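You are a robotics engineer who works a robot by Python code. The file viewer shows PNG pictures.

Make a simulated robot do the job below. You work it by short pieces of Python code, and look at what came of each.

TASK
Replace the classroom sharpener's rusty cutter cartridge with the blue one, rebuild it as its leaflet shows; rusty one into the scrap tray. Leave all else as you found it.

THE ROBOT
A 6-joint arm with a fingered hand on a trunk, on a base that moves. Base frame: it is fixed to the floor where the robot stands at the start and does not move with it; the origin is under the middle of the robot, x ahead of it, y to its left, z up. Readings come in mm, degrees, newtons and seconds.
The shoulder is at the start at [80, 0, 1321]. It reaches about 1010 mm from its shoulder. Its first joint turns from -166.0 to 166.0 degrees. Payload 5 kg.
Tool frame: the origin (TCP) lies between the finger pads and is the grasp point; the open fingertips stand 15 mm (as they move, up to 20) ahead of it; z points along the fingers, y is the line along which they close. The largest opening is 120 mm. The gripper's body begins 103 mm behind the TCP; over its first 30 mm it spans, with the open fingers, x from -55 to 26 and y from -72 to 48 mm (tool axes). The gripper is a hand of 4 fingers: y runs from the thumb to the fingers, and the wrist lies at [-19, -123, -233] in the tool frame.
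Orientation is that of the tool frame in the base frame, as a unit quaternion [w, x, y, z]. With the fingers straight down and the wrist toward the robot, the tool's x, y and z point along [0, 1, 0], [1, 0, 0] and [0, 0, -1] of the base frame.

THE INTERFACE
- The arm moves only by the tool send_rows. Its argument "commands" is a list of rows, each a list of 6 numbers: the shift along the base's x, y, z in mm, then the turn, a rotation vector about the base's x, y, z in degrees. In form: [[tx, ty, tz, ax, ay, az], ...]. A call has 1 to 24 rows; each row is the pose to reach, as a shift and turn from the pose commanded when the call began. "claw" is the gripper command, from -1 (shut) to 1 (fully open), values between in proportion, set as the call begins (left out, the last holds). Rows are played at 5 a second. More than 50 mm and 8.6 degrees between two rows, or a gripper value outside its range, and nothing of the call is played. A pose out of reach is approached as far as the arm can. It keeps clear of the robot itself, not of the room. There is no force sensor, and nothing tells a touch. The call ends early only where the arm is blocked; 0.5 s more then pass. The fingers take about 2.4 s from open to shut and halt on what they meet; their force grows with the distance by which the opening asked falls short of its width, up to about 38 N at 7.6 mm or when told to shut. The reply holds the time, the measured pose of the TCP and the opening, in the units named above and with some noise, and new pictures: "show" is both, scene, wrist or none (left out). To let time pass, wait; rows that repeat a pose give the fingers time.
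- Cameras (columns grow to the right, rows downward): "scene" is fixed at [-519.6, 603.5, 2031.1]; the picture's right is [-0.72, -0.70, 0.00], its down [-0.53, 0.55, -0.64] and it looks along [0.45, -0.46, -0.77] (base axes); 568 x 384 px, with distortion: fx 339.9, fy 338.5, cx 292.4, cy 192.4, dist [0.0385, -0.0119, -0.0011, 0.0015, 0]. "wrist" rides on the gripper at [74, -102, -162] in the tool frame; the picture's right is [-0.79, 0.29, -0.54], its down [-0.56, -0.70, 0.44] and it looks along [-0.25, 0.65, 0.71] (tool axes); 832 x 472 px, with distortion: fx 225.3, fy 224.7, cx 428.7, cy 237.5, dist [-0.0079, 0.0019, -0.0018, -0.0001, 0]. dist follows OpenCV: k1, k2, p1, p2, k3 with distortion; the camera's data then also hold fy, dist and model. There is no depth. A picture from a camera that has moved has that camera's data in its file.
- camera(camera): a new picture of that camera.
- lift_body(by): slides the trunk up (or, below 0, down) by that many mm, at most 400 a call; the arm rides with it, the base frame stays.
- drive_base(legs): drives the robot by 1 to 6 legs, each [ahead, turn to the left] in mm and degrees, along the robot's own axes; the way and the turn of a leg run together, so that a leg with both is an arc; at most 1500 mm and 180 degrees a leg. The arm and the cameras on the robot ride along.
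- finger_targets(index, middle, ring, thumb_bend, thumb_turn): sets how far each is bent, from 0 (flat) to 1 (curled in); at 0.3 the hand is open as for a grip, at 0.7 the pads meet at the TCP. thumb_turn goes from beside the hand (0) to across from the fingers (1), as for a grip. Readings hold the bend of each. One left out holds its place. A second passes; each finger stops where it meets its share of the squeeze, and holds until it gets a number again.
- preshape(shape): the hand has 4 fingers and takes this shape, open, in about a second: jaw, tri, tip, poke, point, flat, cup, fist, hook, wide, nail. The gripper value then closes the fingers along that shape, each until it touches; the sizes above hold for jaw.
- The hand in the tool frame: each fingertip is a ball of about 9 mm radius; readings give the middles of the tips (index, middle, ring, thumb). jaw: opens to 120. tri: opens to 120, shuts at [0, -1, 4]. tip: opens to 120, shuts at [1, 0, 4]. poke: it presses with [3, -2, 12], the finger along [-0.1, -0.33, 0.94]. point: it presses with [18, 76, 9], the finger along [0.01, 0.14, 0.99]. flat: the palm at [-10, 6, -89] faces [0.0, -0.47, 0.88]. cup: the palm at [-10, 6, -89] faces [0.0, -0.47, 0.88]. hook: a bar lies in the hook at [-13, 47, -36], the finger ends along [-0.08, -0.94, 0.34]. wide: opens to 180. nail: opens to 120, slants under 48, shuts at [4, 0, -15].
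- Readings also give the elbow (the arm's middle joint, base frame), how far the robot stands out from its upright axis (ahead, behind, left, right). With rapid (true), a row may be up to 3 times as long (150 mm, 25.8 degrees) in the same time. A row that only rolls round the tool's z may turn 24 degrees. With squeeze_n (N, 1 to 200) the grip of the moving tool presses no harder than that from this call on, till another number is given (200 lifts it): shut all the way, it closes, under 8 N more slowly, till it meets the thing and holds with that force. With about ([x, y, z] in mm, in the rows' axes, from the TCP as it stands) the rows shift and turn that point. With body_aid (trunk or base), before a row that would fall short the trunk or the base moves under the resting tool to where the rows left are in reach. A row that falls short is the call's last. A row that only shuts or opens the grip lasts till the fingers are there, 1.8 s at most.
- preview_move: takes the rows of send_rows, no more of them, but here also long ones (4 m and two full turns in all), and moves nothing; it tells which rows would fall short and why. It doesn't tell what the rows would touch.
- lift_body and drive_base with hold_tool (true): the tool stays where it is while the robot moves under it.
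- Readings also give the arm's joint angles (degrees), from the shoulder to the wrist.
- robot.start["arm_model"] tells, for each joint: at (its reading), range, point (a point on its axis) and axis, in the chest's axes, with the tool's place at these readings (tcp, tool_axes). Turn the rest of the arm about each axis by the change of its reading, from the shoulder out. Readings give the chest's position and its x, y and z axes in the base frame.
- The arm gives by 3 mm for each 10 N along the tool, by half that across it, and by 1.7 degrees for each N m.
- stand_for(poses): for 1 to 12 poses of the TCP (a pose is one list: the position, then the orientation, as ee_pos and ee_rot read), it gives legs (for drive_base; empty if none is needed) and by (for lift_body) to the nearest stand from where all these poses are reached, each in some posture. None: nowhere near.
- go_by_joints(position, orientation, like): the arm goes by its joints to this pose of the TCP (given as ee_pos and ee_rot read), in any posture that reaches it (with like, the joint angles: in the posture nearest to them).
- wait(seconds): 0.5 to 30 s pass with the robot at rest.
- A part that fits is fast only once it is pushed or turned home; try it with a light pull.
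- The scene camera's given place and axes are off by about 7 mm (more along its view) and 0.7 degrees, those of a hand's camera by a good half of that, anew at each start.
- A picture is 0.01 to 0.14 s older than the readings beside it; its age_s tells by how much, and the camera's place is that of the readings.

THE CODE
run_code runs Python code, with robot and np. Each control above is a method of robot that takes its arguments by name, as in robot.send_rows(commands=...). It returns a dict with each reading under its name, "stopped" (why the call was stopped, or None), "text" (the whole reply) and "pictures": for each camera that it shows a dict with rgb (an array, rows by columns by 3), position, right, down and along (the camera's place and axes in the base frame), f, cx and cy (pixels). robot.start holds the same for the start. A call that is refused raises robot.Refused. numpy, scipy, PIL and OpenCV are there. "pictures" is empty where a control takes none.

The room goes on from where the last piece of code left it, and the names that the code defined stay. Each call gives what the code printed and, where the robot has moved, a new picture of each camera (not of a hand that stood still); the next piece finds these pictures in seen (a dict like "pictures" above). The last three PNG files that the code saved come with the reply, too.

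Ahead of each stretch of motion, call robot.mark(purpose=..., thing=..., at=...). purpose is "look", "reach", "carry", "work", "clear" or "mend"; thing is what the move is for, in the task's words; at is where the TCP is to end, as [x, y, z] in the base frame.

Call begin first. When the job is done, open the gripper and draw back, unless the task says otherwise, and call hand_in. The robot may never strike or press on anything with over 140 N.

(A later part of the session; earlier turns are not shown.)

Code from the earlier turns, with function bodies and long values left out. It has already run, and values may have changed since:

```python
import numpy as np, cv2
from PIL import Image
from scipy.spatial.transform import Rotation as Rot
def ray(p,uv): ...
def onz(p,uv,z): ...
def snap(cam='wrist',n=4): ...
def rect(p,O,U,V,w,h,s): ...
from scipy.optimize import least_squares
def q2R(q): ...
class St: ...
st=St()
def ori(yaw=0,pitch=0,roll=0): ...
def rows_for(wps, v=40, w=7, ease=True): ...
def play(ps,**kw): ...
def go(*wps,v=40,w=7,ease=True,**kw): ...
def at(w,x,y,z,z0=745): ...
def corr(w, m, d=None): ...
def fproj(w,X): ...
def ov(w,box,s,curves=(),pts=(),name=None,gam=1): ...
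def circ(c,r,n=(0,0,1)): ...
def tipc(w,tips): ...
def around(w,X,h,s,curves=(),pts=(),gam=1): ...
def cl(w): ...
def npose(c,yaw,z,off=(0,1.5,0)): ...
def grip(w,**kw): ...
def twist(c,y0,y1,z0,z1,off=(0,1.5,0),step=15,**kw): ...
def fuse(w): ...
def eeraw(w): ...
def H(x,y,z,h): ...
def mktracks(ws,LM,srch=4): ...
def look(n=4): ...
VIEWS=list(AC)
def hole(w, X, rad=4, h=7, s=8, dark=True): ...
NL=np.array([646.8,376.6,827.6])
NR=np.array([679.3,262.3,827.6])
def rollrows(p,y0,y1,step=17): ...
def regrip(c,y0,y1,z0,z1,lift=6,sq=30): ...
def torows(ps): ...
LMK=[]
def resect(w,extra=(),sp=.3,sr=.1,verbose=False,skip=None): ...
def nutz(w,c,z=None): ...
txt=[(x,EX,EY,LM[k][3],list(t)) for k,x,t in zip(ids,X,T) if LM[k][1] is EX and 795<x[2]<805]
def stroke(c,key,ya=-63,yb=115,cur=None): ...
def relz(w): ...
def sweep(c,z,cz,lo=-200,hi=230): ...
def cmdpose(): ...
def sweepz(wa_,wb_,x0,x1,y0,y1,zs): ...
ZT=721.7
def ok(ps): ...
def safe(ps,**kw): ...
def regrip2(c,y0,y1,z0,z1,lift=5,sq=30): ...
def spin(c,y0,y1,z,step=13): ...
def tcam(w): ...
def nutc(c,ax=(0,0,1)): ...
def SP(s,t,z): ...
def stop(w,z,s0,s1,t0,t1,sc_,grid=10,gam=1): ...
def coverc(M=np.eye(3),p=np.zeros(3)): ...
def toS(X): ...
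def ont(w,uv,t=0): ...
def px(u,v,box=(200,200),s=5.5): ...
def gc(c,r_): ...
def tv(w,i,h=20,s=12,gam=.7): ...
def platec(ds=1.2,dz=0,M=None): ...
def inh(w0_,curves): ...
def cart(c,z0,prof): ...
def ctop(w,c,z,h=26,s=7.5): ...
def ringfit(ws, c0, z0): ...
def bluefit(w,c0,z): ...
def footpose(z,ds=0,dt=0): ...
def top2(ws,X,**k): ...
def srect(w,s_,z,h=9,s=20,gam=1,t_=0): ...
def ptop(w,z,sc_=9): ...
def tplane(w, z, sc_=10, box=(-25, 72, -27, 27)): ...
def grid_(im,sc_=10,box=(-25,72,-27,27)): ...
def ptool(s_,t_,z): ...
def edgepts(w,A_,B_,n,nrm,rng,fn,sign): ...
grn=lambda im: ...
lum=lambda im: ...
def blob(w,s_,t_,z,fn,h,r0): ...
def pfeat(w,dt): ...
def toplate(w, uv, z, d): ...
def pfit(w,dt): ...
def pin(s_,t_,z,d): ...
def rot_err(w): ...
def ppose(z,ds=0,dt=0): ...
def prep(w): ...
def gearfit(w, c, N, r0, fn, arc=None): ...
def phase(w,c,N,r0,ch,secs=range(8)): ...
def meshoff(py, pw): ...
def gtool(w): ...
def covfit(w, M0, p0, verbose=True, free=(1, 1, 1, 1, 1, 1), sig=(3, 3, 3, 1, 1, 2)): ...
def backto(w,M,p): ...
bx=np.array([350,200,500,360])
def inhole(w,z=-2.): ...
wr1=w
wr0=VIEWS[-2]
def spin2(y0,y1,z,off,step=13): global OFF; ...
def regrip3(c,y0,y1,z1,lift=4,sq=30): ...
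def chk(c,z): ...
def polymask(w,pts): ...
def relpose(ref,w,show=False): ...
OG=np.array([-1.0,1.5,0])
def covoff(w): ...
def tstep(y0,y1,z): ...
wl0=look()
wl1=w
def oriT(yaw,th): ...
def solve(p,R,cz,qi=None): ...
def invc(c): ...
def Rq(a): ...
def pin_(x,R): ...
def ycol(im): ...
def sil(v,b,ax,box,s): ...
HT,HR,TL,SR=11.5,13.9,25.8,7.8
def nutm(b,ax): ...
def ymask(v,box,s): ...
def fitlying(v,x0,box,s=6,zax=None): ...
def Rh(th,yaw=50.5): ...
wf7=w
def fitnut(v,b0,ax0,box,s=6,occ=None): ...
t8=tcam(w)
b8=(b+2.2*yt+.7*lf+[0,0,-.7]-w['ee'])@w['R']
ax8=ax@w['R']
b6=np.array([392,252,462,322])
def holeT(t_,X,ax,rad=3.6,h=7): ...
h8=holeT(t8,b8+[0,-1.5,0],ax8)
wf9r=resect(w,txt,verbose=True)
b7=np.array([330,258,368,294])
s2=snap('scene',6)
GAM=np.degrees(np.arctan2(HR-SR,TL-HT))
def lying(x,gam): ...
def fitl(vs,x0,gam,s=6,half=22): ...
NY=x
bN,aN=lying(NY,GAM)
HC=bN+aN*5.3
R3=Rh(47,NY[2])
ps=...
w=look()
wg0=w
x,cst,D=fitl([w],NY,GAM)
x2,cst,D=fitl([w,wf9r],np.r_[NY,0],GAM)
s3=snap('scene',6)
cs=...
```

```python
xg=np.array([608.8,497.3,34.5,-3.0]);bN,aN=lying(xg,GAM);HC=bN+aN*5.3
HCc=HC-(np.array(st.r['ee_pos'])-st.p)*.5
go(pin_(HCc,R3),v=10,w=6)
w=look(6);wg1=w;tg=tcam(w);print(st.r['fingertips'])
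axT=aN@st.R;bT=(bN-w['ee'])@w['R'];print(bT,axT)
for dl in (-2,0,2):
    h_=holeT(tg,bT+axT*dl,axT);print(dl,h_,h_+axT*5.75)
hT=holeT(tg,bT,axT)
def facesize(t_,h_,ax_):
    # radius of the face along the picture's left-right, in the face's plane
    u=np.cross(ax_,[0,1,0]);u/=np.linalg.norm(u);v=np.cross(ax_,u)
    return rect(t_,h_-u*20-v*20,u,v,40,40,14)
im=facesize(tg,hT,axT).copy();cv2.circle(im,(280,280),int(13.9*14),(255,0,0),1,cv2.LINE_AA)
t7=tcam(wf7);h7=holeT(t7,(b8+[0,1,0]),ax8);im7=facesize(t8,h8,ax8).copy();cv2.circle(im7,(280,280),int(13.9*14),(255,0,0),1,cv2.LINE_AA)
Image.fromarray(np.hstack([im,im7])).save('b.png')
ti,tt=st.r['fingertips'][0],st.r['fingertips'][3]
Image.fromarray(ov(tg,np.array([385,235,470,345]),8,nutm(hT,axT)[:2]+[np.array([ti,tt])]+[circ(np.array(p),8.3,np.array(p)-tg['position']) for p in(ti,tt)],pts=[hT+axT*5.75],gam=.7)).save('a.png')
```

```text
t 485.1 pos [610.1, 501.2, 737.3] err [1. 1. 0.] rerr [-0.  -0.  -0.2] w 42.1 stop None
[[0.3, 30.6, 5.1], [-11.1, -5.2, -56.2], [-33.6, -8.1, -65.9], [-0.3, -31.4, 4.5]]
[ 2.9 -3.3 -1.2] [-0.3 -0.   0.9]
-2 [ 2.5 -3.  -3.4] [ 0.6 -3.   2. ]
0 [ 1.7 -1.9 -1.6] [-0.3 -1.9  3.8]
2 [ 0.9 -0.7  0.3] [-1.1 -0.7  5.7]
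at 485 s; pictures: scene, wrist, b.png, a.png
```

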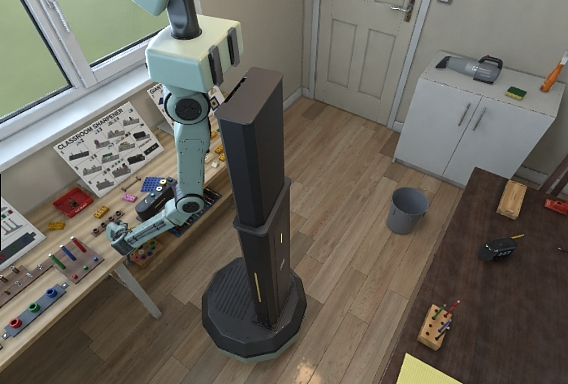

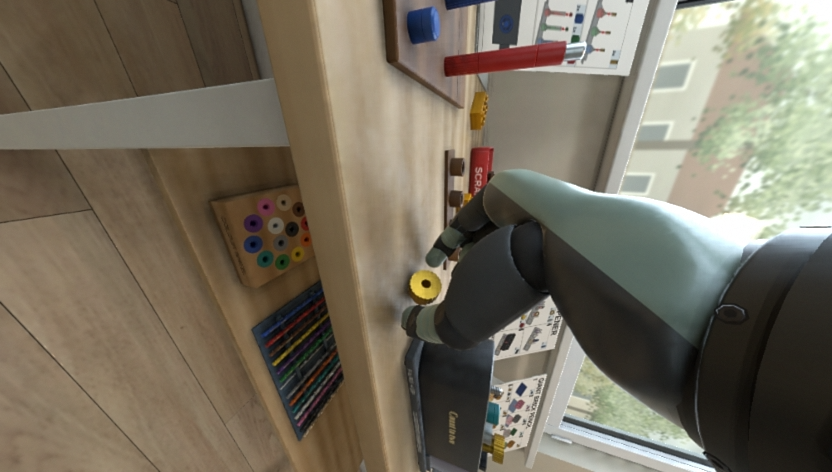

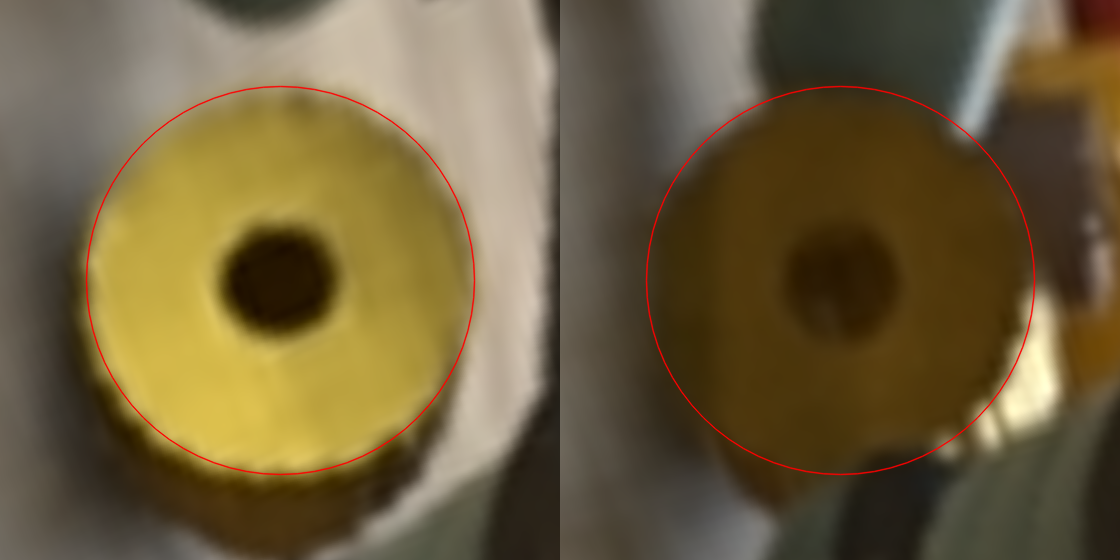

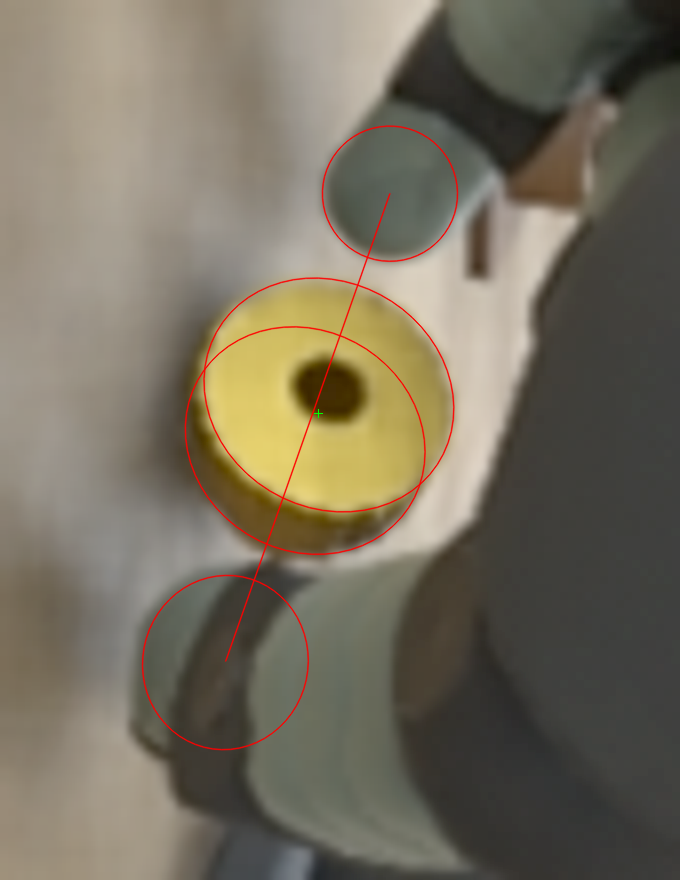

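```python
nT=np.cross([0,1,0],axT);nT*=np.sign(nT[0])/np.linalg.norm(nT);print(nT)
play([(st.p-st.R@nT*.7,st.R)]*3,claw=-1,squeeze_n=4.5)
grip(0,squeeze_n=4.5)
w=look(6);wg2=w;tg=tcam(w);ti,tt=np.array(st.r['fingertips'][0]),np.array(st.r['fingertips'][3]);print(ti,tt,st.r['bend'])
for dl in (-2,0,2):
    h_=holeT(tg,hT+axT*dl,axT);c_=h_+axT*5.75;print(dl,c_,'perp',(c_-[.8,0,3.9])@nT,(c_-(ti+tt)/2)@nT,'axial',(c_-[.8,0,3.9])@axT,'y',c_[1]-(ti+tt)[1]/2)
hT2=holeT(tg,hT,axT)
Image.fromarray(ov(tg,np.array([385,235,470,345]),8,nutm(hT2,axT)[:2]+[np.array([ti,tt])]+[circ(np.array(p),8.3,np.array(p)-tg['position']) for p in(ti,tt)],pts=[hT2+axT*5.75],gam=.7)).save('a.png')
```

```text
[ 0.9 -0.   0.3]
t 486.9 pos [610.1, 501.0, 737.3] err [ 0.9  1.  -0.6] rerr [ 0.2  0.2 -0. ] w 22.7 stop None
t 487.2 pos [610.2, 501.0, 737.2] err [ 1.   1.  -0.7] rerr [ 0.2  0.2 -0. ] w 22.7 stop None
[ 1.9 18.9  4.2] [  0.9 -23.6   3.1] [0.62, 0.99, 1.0, 0.61, 1.0]
-2 [ 0.4 -1.6  1.9] perp -1.0652211952443502 -1.5443130860829233 axial -1.7120116434656134 y 0.7031377935309495
0 [-0.4 -0.5  3.8] perp -1.1879547338083898 -1.6670466246469626 axial 0.28798835653438665 y 1.8619627699195047
2 [-1.2  0.7  5.6] perp -1.3104011164655114 -1.7894930073040847 axial 2.287988356534387 y 3.0192548188660635
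at 487 s; pictures: scene, wrist, a.png
```

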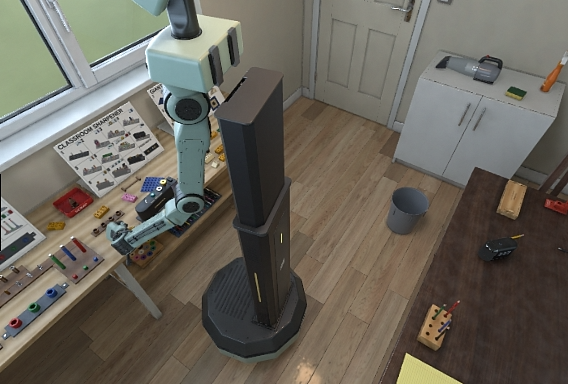

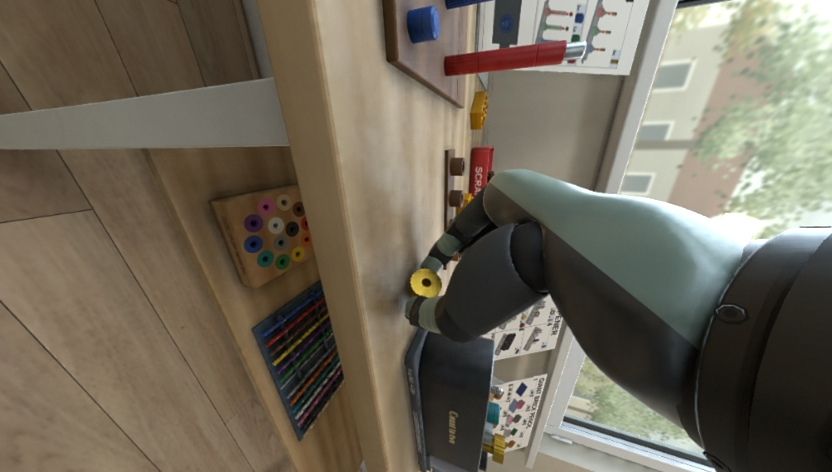

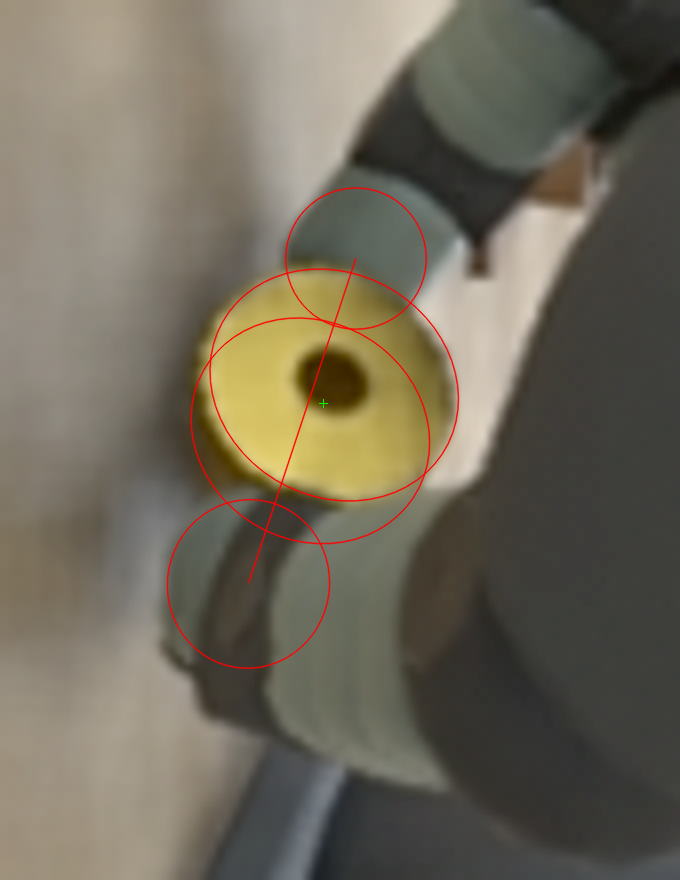

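```python
PP=np.array([0.,-1.5,3.8]);x0=st.p+st.R@PP;th3=47;psi=NY[2]
robot.mark(purpose="mend",thing="left thumb nut",at=(x0+[-3,28,5]).round(1).tolist())
fr=np.array([.04,.15,.275,.4,.525,.65,.775,.89,.97,1,1]);dz=[4,8,10,10.5,10.5,10.5,10.5,10,8,5.5,4.2]
ps=[pin_(x0+np.array([-3,28,0])*f_+[0,0,z_],Rh(th3-(90-GAM)*f_,psi+3*f_)) for f_,z_ in zip(fr,dz)]
safe(ps)
w=look(3);wg3=w;tg3=tcam(w);print(st.r['fingertips'])
Image.fromarray(np.hstack([ov(t_,b6,8,nutm(hT2,axT)[:2],gam=.7) for t_ in (tg,tg3)])).save('a.png')
```

```text
t 489.9 pos [608.2, 524.4, 744.9] err [-0.4 -0.4  1.8] rerr [ 0.3 -0.3 -0. ] w 22.4 stop None
[[1.9, 18.9, 4.2], [-11.4, -3.7, -66.0], [-32.4, -6.9, -74.6], [0.9, -23.6, 3.1]]
at 490 s; pictures: scene, wrist, a.png
```

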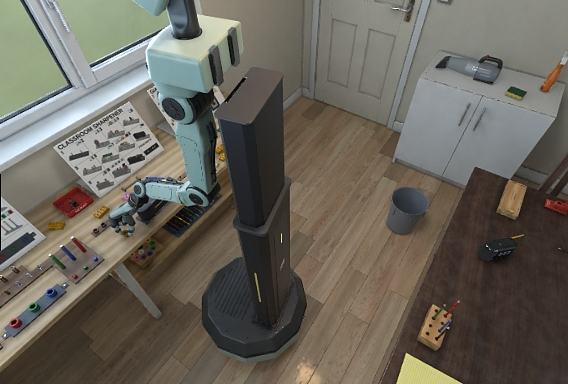

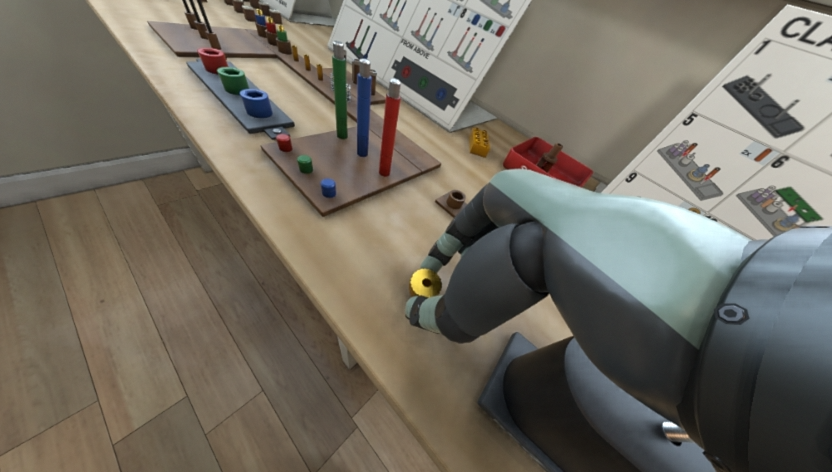

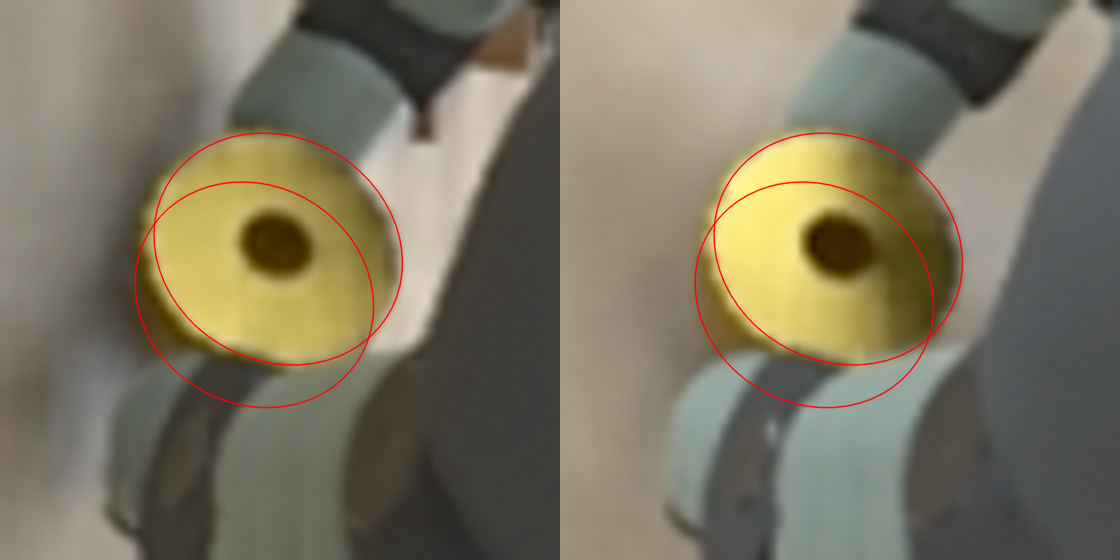

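```python
w=look(8);wg3=w;wg3r=resect(w,txt,verbose=True)
for v in (wg3,wg3r):
    h_=hole(v,onz(v,(426.3,282.2),748.2),4,7);print(v['ee'],h_,(h_-v['ee'])@v['R'],np.array([0,0,-1.])@v['R'])
cs=[circ(x_,2) for x_,u,v,h,vs in LMK if np.linalg.norm(x_[:2]-[680,560])<260]+coverc()[::2]+[circ([NL[0],NL[1],813.5],3.2)]
Image.fromarray(ov(wg3r,np.array([240,40,720,472]),2.4,cs,gam=.8)).save('a.png')
Image.fromarray(ov(wf9r,np.array([380,280,450,345]),10,[circ([NL[0],NL[1],813.5],3.2),circ([NL[0],NL[1],800.7],3.2)],gam=.8)).save('b.png')
```

```text
resect 8 [0.0, -0.13, -0.01, -0.08, -0.02, 0.09]
[608.2 524.4 744.9] [608.6 522.5 748.2] [-0.5 -0.8 -3.7] [-0.3 -0.   0.9]
[608.2 524.3 744.9] [608.6 522.4 748.2] [-0.5 -0.8 -3.7] [-0.3 -0.   0.9]
at 490 s; pictures: a.png, b.png
```

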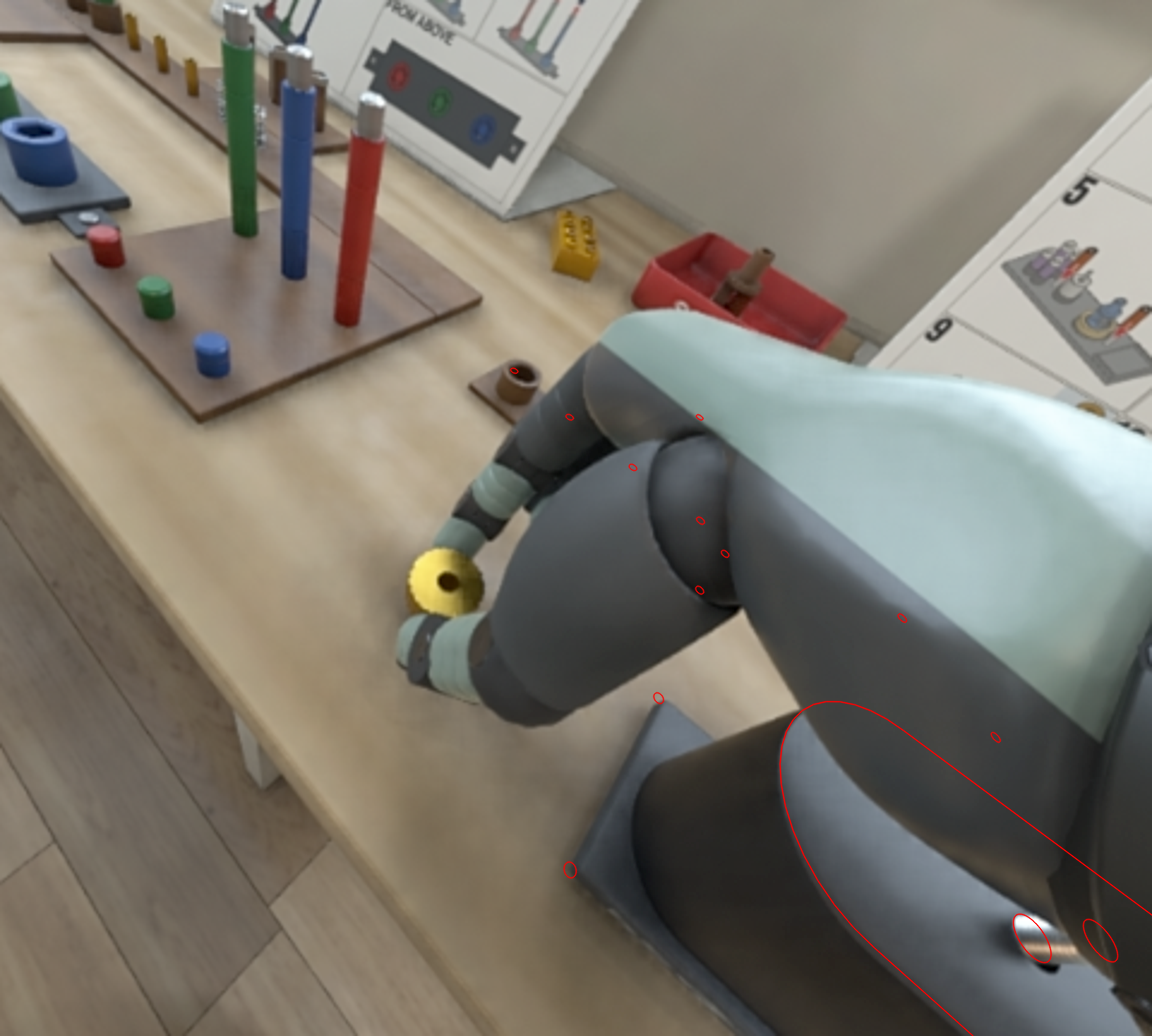

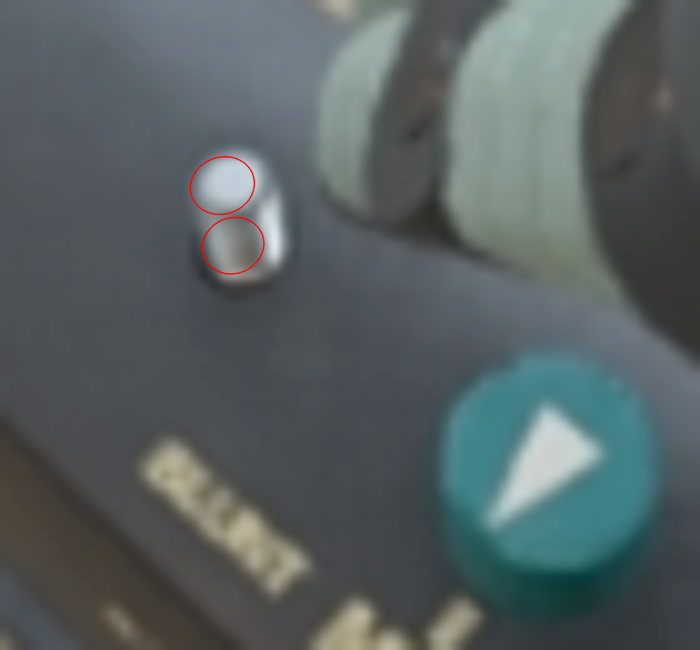

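```python
def darkc(v,uv0,R_=6.5):
    im=v['rgb'].astype(float);g=im[...,:2].mean(2);s=8
    box=(int(uv0[0])-9,int(uv0[1])-9,int(uv0[0])+10,int(uv0[1])+10)
    G=cv2.resize(g[box[1]:box[3],box[0]:box[2]],None,fx=s,fy=s,interpolation=cv2.INTER_CUBIC);c=(np.array(uv0)-box[:2]+.5)*s-.5
    for it in range(3):
        P=[]
        for a_ in np.linspace(0,2*np.pi,36,endpoint=False):
            rr=np.arange(0,R_*s);pr=cv2.remap(G.astype(np.float32),(c[0]+rr*np.cos(a_)).astype(np.float32)[None],(c[1]+rr*np.sin(a_)).astype(np.float32)[None],cv2.INTER_LINEAR)[0]
            lo=pr[:16].mean();hi=pr[-8:].mean()
            if hi-lo<15: continue
            k=np.argmax(pr>(lo+hi)/2);P.append(c+k*np.array([np.cos(a_),np.sin(a_)]))
        (cx,cy),ab_,an=cv2.fitEllipse(np.array(P,np.float32));c=np.array([cx,cy])
    return (c+.5)/s-.5+box[:2],np.array(ab_)/s
for v in (wg2,wg3): print(darkc(v,(426.4,282)))
uvh,_=darkc(wg3,(426.4,282))
for z in (747.2,748.2,749.2):
    h_=onz(wg3r,uvh,z);print(z,h_,(h_-wg3r['ee'])@wg3r['R'])
# the same measure on the right nut before it went on its stud
for v,n in ((wr1,'r carried'),(wr0,'r gripped')):
    uv_,ab_=darkc(v,(429,283));t_=tcam(v);o,d=ray(t_,uv_);print(n,uv_,ab_,o+d*(-2-o[2])/d[2])
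# stud in the last tilted view
uvs=np.array([380+228/10-.5,280+183/10-.5]);print(onz(wf9r,uvs,813.5),onz(wf9r,uvs,814.2),NL)
uvs=np.array([392+(528-420)/7-.5,258+258/7-.5]);o_=relpose(VIEWS[19],wl1);print(onz(o_,uvs,813.5),onz(resect(wl1,txt),uvs,813.5))
print(np.linalg.norm(wf9r['position']-[*NL[:2],813.5]))
```

```text
(array([426. , 282.2]), array([8.2, 9.6]))
(array([426.2, 282.3]), array([8.2, 9.5]))
747.2 [606.7 524.5 747.2] [ 1.8 -1.  -1.8]
748.2 [606.2 524.2 748.2] [ 2.2 -1.6 -2.7]
749.2 [605.7 523.9 749.2] [ 2.6 -2.2 -3.7]
r carried [428.5 283.1] [7.4 9.3] [-0.5 -0.5 -2. ]
r gripped [428.3 282.2] [7.2 9.4] [ 0.1  0.1 -2. ]
[647.4 376.5 813.5] [647.3 376.2 814.2] [646.8 376.6 827.6]
[646.6 378.1 813.5] [647.1 377.3 813.5]
235.20092272049504
at 490 s; pictures: none, as the robot has not moved
```

```python
NT=np.array([2.2,-1.6,-2.7]);RU=st.R.copy();ST=np.array([647.1,376.6])
def nt_(x): return (np.array(x,float)-RU@NT,RU)
x0=st.p+RU@NT;print(x0)
robot.mark(purpose="carry",thing="left thumb nut",at=nt_(np.r_[ST,832])[0].round(1).tolist())
ps=rows_for([nt_(x0+[0,0,16]),nt_([612,520,820]),nt_([625,470,851]),nt_([644,388,853]),nt_(np.r_[ST,847])],v=[10,26,30,30,12])
print(len(ps));safe(ps)
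w=look(6);wh0=w;wr_=resect(w,txt,verbose=True);print(st.r['fingertips'],darkc(w,(426.4,282)))
for v in (w,wr_): print(v['ee']+v['R']@NT,v['ee']+v['R']@(NT+26*axT),v['R']@axT)
Image.fromarray(np.hstack([ov(t_,np.array([385,252,462,335]),7,nutm(hT2,axT)[:1],gam=.7) for t_ in (tg3,tcam(w))])).save('a.png')
```

```text
[606.6 524.7 746.4]
11
t 492.5 pos [649.6, 376.0, 842.4] err [ 0.5 -0.7 -1.3] rerr [-0.1 -0.1 -0.2] w 21.8 stop None
resect 25 [0.12, 0.17, 0.53, 0.07, -0.26, 0.17]
[[0.6, 18.0, 5.3], [-11.4, -3.7, -66.0], [-32.6, -5.9, -75.2], [-0.1, -24.8, 4.5]] (array([425.5, 282.9]), array([8.2, 9.5]))
[647.6 375.9 845.7] [647.6 375.9 819.7] [ 0. -0. -1.]
[647.7 376.1 846.2] [647.9 376.1 820.2] [ 0. -0. -1.]
at 492 s; pictures: scene, wrist, a.png
```

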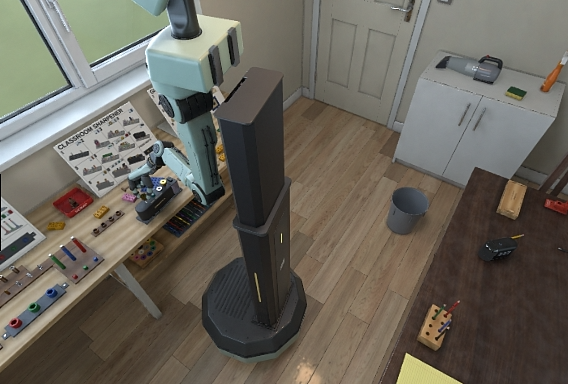

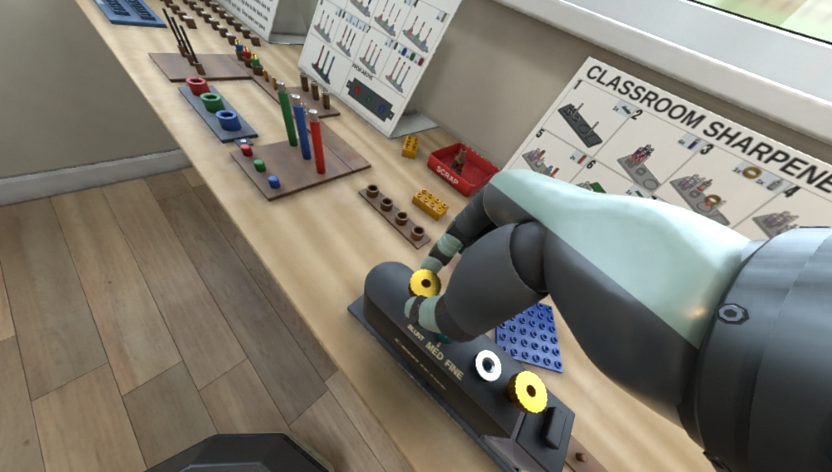

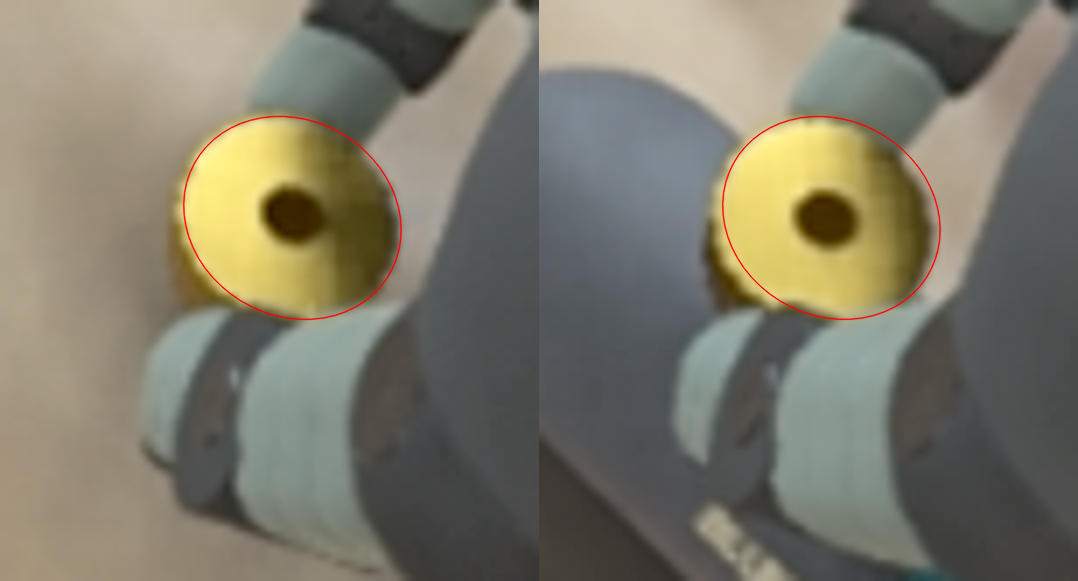

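```python
p_=st.p+[-.5,.15,0]
play([(p_+[0,0,-d_],RU) for d_ in (2.5,4.7,6.7,8.5,10)])
w=look(6);wh1=w;wr_=resect(w,txt,verbose=True);print(st.r['fingertips'],darkc(w,(426.4,282)))
NT=np.array([2.3,-1.6,-1.6])
for v in (w,wr_): print(v['ee']+v['R']@NT)
Image.fromarray(np.hstack([ov(t_,np.array([385,252,462,335]),7,nutm(hT2,axT)[:1],gam=.7) for t_ in (tcam(wh0),tcam(w))])).save('a.png')
```

```text
t 493.8 pos [650.1, 376.8, 833.4] err [ 1.5 -0.  -0.3] rerr [-0.1 -0.1 -0.2] w 21.8 stop None
resect 24 [-0.46, -0.14, 0.11, -0.04, -0.16, 0.14]
[[0.6, 18.0, 5.3], [-11.4, -3.7, -66.0], [-32.6, -5.9, -75.2], [-0.1, -24.8, 4.5]] (array([425.5, 282.9]), array([8.3, 9.5]))
[647.8 377.1 835.7]
[647.4 377.  835.8]
at 494 s; pictures: scene, wrist, a.png
```

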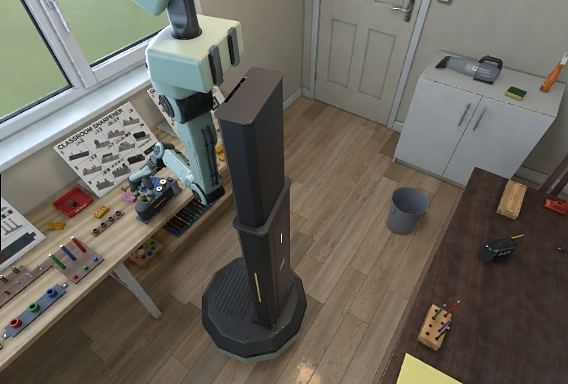

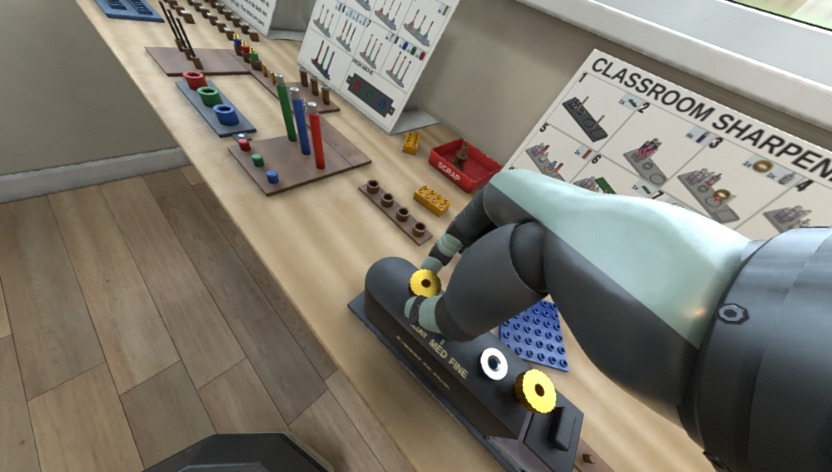

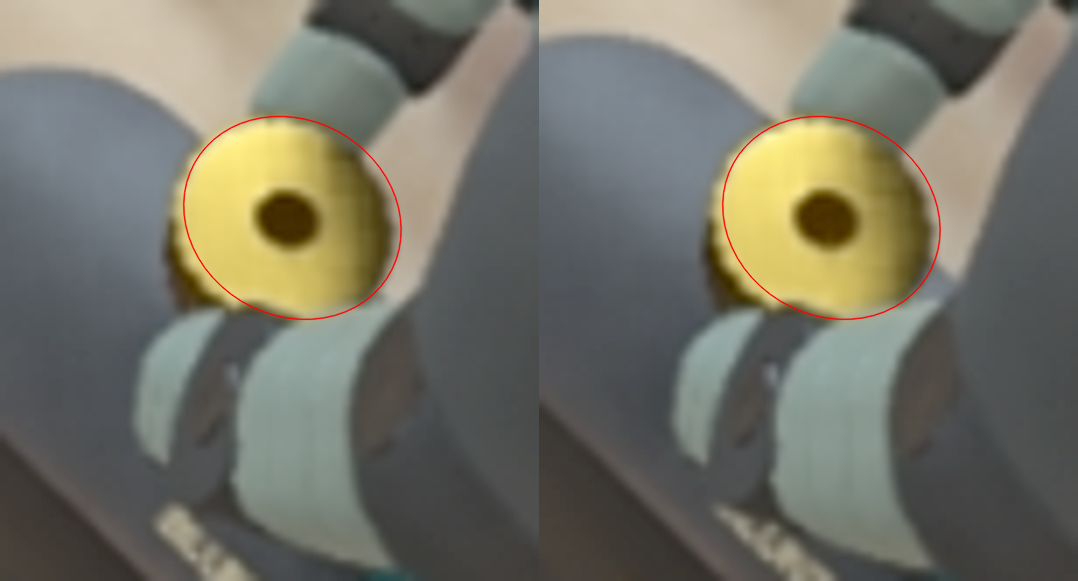

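```python
play([(st.p+[0,0,-d_],RU) for d_ in (2.4,4.4)])
w=look(3);print(darkc(w,(426.4,282)),w['ee']+w['R']@NT)
robot.mark(purpose="clear",thing="left thumb nut",at=(st.p+[0,0,26]).round(1).tolist())
grip(44)
w=look(4);wh2=w;wr_=resect(w,txt,verbose=True);uv_,_=darkc(w,(426.4,282));print(uv_,[onz(wr_,uv_,z).round(1) for z in (831,832,833)])
Image.fromarray(ov(wr_,np.array([385,252,462,335]),8,nutc(np.r_[ST,832.2],(0,0,-1))[:3],gam=.7)).save('a.png')
```

```text
t 494.6 pos [648.0, 377.1, 829.6] err [-0.6  0.3  0.3] rerr [-0.1 -0.1 -0.2] w 21.8 stop None
(array([425.9, 282.8]), array([8.3, 9.1])) [645.7 377.4 831.9]
t 496.1 pos [647.7, 377.0, 829.3] err [-0.9  0.2 -0. ] rerr [-0.1 -0.1 -0.2] w 42.3 stop None
resect 24 [1.12, -0.24, 0.08, -0.07, -0.13, 0.11]
[426.3 282.5] [array([647.7, 377. , 831. ]), array([647.2, 376.7, 832. ]), array([646.7, 376.4, 833. ])]
at 496 s; pictures: scene, wrist, a.png
```

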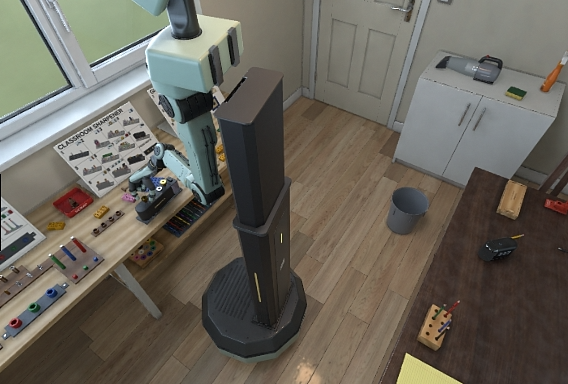

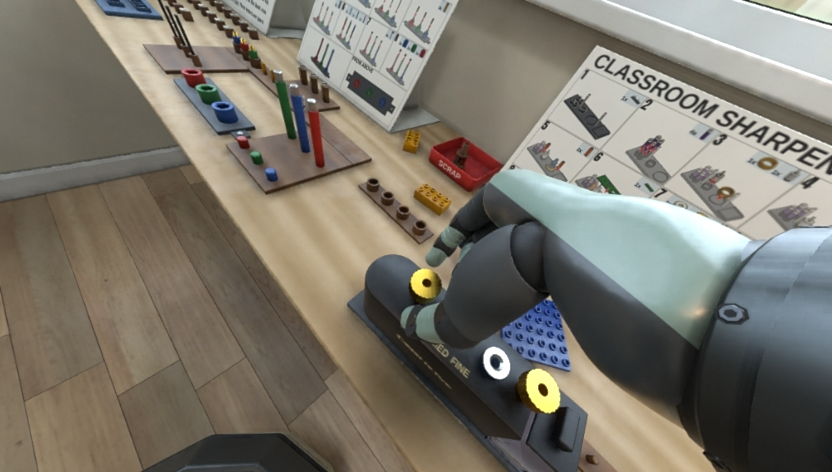

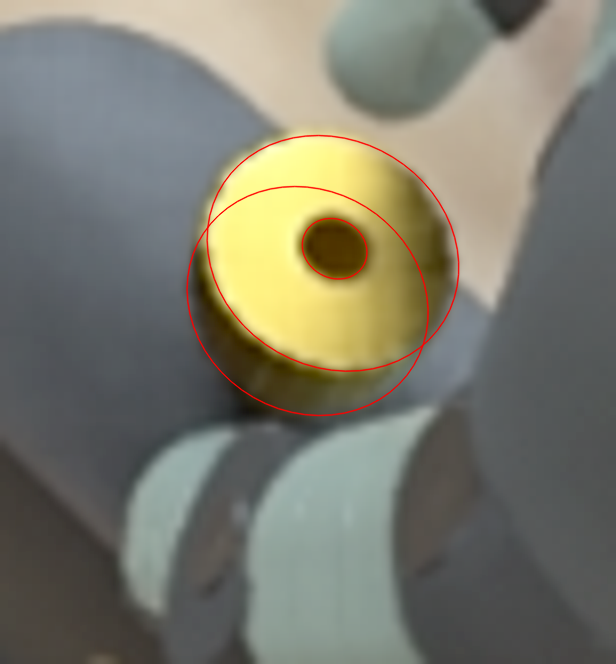

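```python
r=robot.lift_body(by=float(1524-st.r['chest position'][2]));st.r=r;print(r['stopped'],r['chest position'],r['ee_pos'])
r=robot.preshape(shape='tri');st.r=r
p_=cmdpose();print(p_,st.p);st.p=p_
cL=ST+[.2,-.4]
tg_=npose(cL,147,830.7,OG)
robot.mark(purpose="reach",thing="left thumb nut",at=tg_[0].round(1).tolist())
ps=rows_for([(np.r_[cL,854],ori(75)),(np.r_[cL,849],ori(135)),(tg_[0]+[0,0,10],ori(147)),tg_],v=[20,20,10,8],w=8.4)
print(len(ps));safe(ps,claw=cl(40))
print(ok([(np.r_[cL,828.],ori(y)) for y in np.linspace(147,-118,20)]))
w=look(4);wi0=w;o=relpose(VIEWS[19],w,True);print(o['ee'],nutz(o,NL,832),st.r['fingertips'],st.r['chest position'])
Image.fromarray(ov(o,bx,5,nutc(np.r_[ST,832.2],(0,0,-1))[:3],gam=.7)).save('a.png')
```

```text
None [169.2, 203.0, 1524.0] [648.8, 375.5, 854.6]
[649.8 377.5 854.1] [648.6 376.8 829.3]
16
t 501.9 pos [646.1, 374.5, 829.7] err [-1.9 -0.  -1. ] rerr [ 0.2 -0.   0.1] w 39.4 stop None
True
   n 146 63 [ 0.3 -0.6 -0.7 -0.2  0.6  0. ] 0.29
[646.4 373.9 829. ] (np.float64(833.06), [0.52, 0.21]) [[11.5, 28.7, 4.3], [-10.9, 29.5, 4.9], [-33.1, -7.5, -65.9], [0.7, -30.0, 3.2]] [169.2, 203.1, 1524.0]
at 502 s; pictures: scene, wrist, a.png
```

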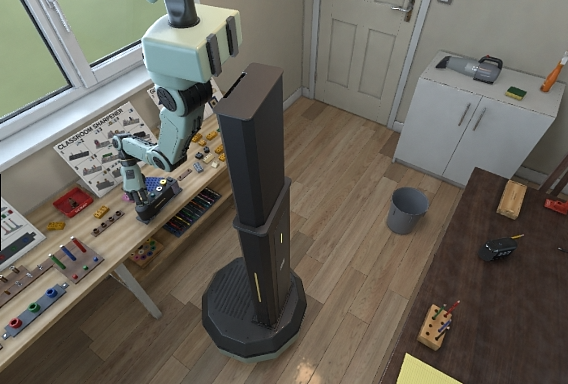

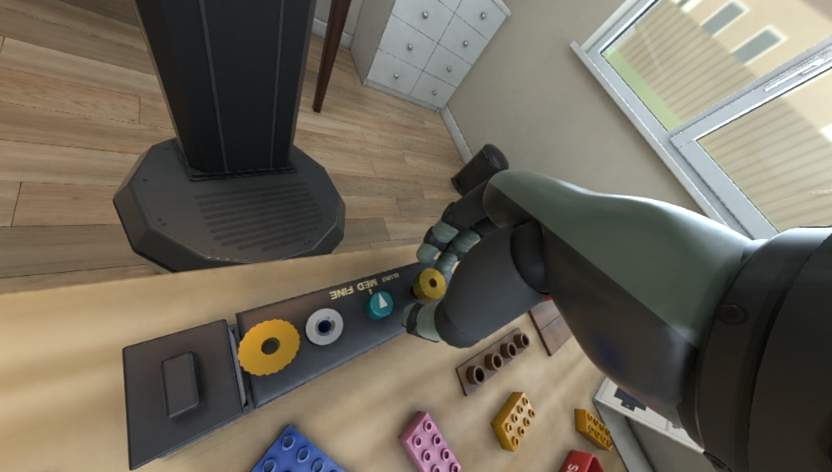

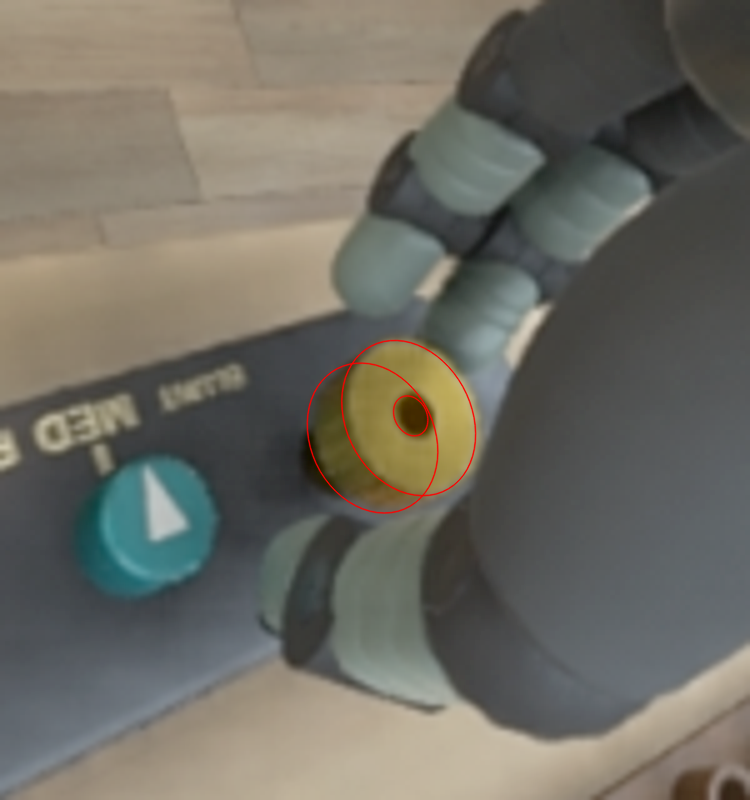

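```python
st.p=st.p-[1.2,.7,0];print(cmdpose(),st.p)
cL=ST+[.4,0]
robot.mark(purpose="work",thing="left thumb nut",at=[647.1,376.6,827.0])
play([npose(cL,147,831.3,OG)],claw=-1,squeeze_n=16)
grip(0)
w=look(4);o=relpose(wi0,w);print('start',nutz(o,NL,832),inhole(w),st.r['fingertips'])
go(st.p-[0,0,1.5],ease=False)
spin2(147,-117,828.9,OG)
print(st.r['fingertips'])
regrip3(cL,-117,147,830.3,sq=20);w=look(4);o=relpose(wi0,w,True);print('after 1',nutz(o,NL,831),inhole(w))
print('ref',nutz(wi0,NL,832))
```

```text
[647.4 373.9 830.2] [646.8 373.8 830.7]
t 502.6 pos [648.6, 374.8, 831.0] err [ 0.4 -0.1 -0.3] rerr [ 0.2 -0.  -0. ] w 24.9 stop None
t 503.4 pos [648.3, 374.5, 830.8] err [ 0.1 -0.4 -0.5] rerr [ 0.2 -0.   0.1] w 18.4 stop None
start (np.float64(834.73), [0.45, 0.18]) [-1.8  2.3 -2. ] [[11.6, 16.7, 5.3], [-10.4, 18.8, 5.5], [-33.7, -8.4, -69.5], [-0.8, -18.6, 3.2]]
t 503.9 pos [648.3, 374.8, 830.7] err [ 0.1 -0.1  0.9] rerr [ 0.2 -0.   0.1] w 17.4 stop None
t 509.0 pos [649.5, 377.6, 830.2] err [0.4 0.1 1.3] rerr [-0.6 -0.2  0. ] w 17.7 stop None
[[12.2, 16.3, 5.8], [-12.2, 19.6, 4.3], [-34.1, -4.9, -77.7], [-1.0, -18.9, 2.7]]
t 510.4 pos [650.1, 378.2, 827.1] err [ 1.   0.7 -1.8] rerr [-0.3  0.1  0.1] w 38.0 stop None
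t 514.9 pos [647.3, 374.7, 829.9] err [-0.9 -0.2 -0.4] rerr [ 0.   0.2 -0. ] w 38.0 stop None
t 516.2 pos [647.1, 375.1, 829.6] err [-1.1  0.2 -0.7] rerr [-0.   0.3 -0.1] w 19.7 stop None
   n 166 77 [ 0.8  1.   0.6 -0.  -0.1 -0.1] 0.12
after 1 (np.float64(833.79), [0.53, 0.21]) [-1.   1.9 -2. ]
ref (np.float64(834.58), [0.43, 0.17])
at 516 s; pictures: scene, wrist
```

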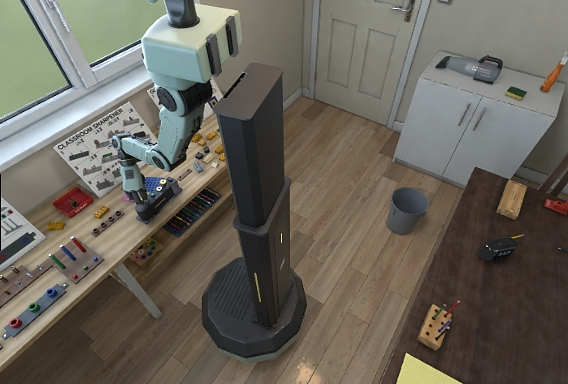

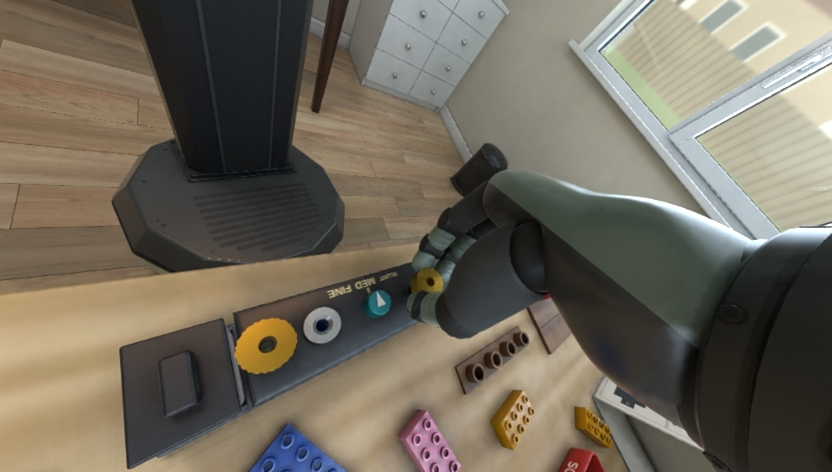

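```python
zs=[(829.2,829.4),(828.4,828.6),(827.7,828.0),(827.3,827.5)]
for k,(ze,zn) in enumerate(zs):
    r=spin2(147,-117,ze,OG)
    if r['stopped']: break
    rz=Rot.from_matrix(q2R(r['ee_rot'])@st.R.T).as_rotvec(degrees=True)[2]
    regrip3(cL,-117,147,zn,sq=20 if k<3 else 30);w=look(4);o=relpose(wi0,w);zz=nutz(o,NL,831);print('>>> after',k+2,zz,inhole(w),'rz',rz.round(2))
    if rz>.6 or zz[0]<830.4 and k<3: break
```

```text
t 521.2 pos [649.9, 377.9, 829.7] err [0.8 0.4 0.5] rerr [-0.1 -0.6 -0.1] w 18.5 stop None
t 522.8 pos [650.4, 376.4, 827.9] err [ 1.3 -1.1 -1.3] rerr [-0.  -0.1 -0.1] w 39.2 stop None
t 527.2 pos [648.2, 375.4, 829.7] err [-0.   0.5  0.3] rerr [ 0.1 -0.2 -0. ] w 39.2 stop None
t 529.0 pos [648.0, 375.9, 829.7] err [-0.2  1.   0.3] rerr [-0.1 -0.2 -0.1] w 19.2 stop None
>>> after 2 (np.float64(832.94), [0.47, 0.19]) [-0.4  1.4 -2. ] rz -0.07
t 534.0 pos [648.5, 378.8, 828.2] err [-0.6  1.3 -0.2] rerr [-0.4 -0.7  0. ] w 19.0 stop None
t 535.4 pos [649.9, 378.9, 828.3] err [ 0.8  1.4 -0.1] rerr [-0.1 -0.2  0.1] w 39.3 stop None
t 539.9 pos [649.0, 375.5, 828.9] err [0.8 0.6 0.3] rerr [0.1 0.1 0.1] w 39.1 stop None
t 541.4 pos [648.4, 376.0, 827.8] err [ 0.2  1.1 -0.8] rerr [-0.   0.3  0.1] w 19.1 stop None
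>>> after 3 (np.float64(832.01), [0.49, 0.2]) [-0.9  1.7 -2. ] rz 0.04
t 546.4 pos [649.2, 377.5, 827.1] err [ 0.1  0.  -0.6] rerr [-0.4 -0.4 -0.1] w 19.1 stop None
t 548.1 pos [649.7, 377.4, 827.2] err [ 0.6 -0.1 -0.5] rerr [-0.1  0.  -0.1] w 39.5 stop None
t 552.7 pos [649.0, 375.6, 827.7] err [ 0.8  0.7 -0.3] rerr [-0.2 -0.1  0.1] w 39.5 stop None
t 554.4 pos [647.7, 375.0, 827.1] err [-0.5  0.1 -0.9] rerr [-0.2  0.1 -0. ] w 22.3 stop None
>>> after 4 (np.float64(831.07), [0.57, 0.23]) [-0.2  1.5 -2. ] rz -0.07
t 559.5 pos [649.3, 378.5, 826.0] err [ 0.2  1.  -1.3] rerr [-0.4 -0.4 -0.1] w 20.5 stop None
t 561.0 pos [649.6, 378.0, 827.8] err [0.5 0.5 0.5] rerr [-0.1 -0.2  0. ] w 37.4 stop None
t 565.4 pos [650.0, 374.2, 826.8] err [ 1.8 -0.7 -0.7] rerr [ 0.3 -0.3 -0. ] w 37.4 stop None
t 566.7 pos [650.1, 373.8, 826.6] err [ 1.9 -1.1 -0.9] rerr [ 0.2 -0.3 -0.1] w 20.5 stop None
>>> after 5 (np.float64(830.09), [0.38, 0.15]) [-0.6  1.8 -2. ] rz -0.07
at 567 s; pictures: scene, wrist
```

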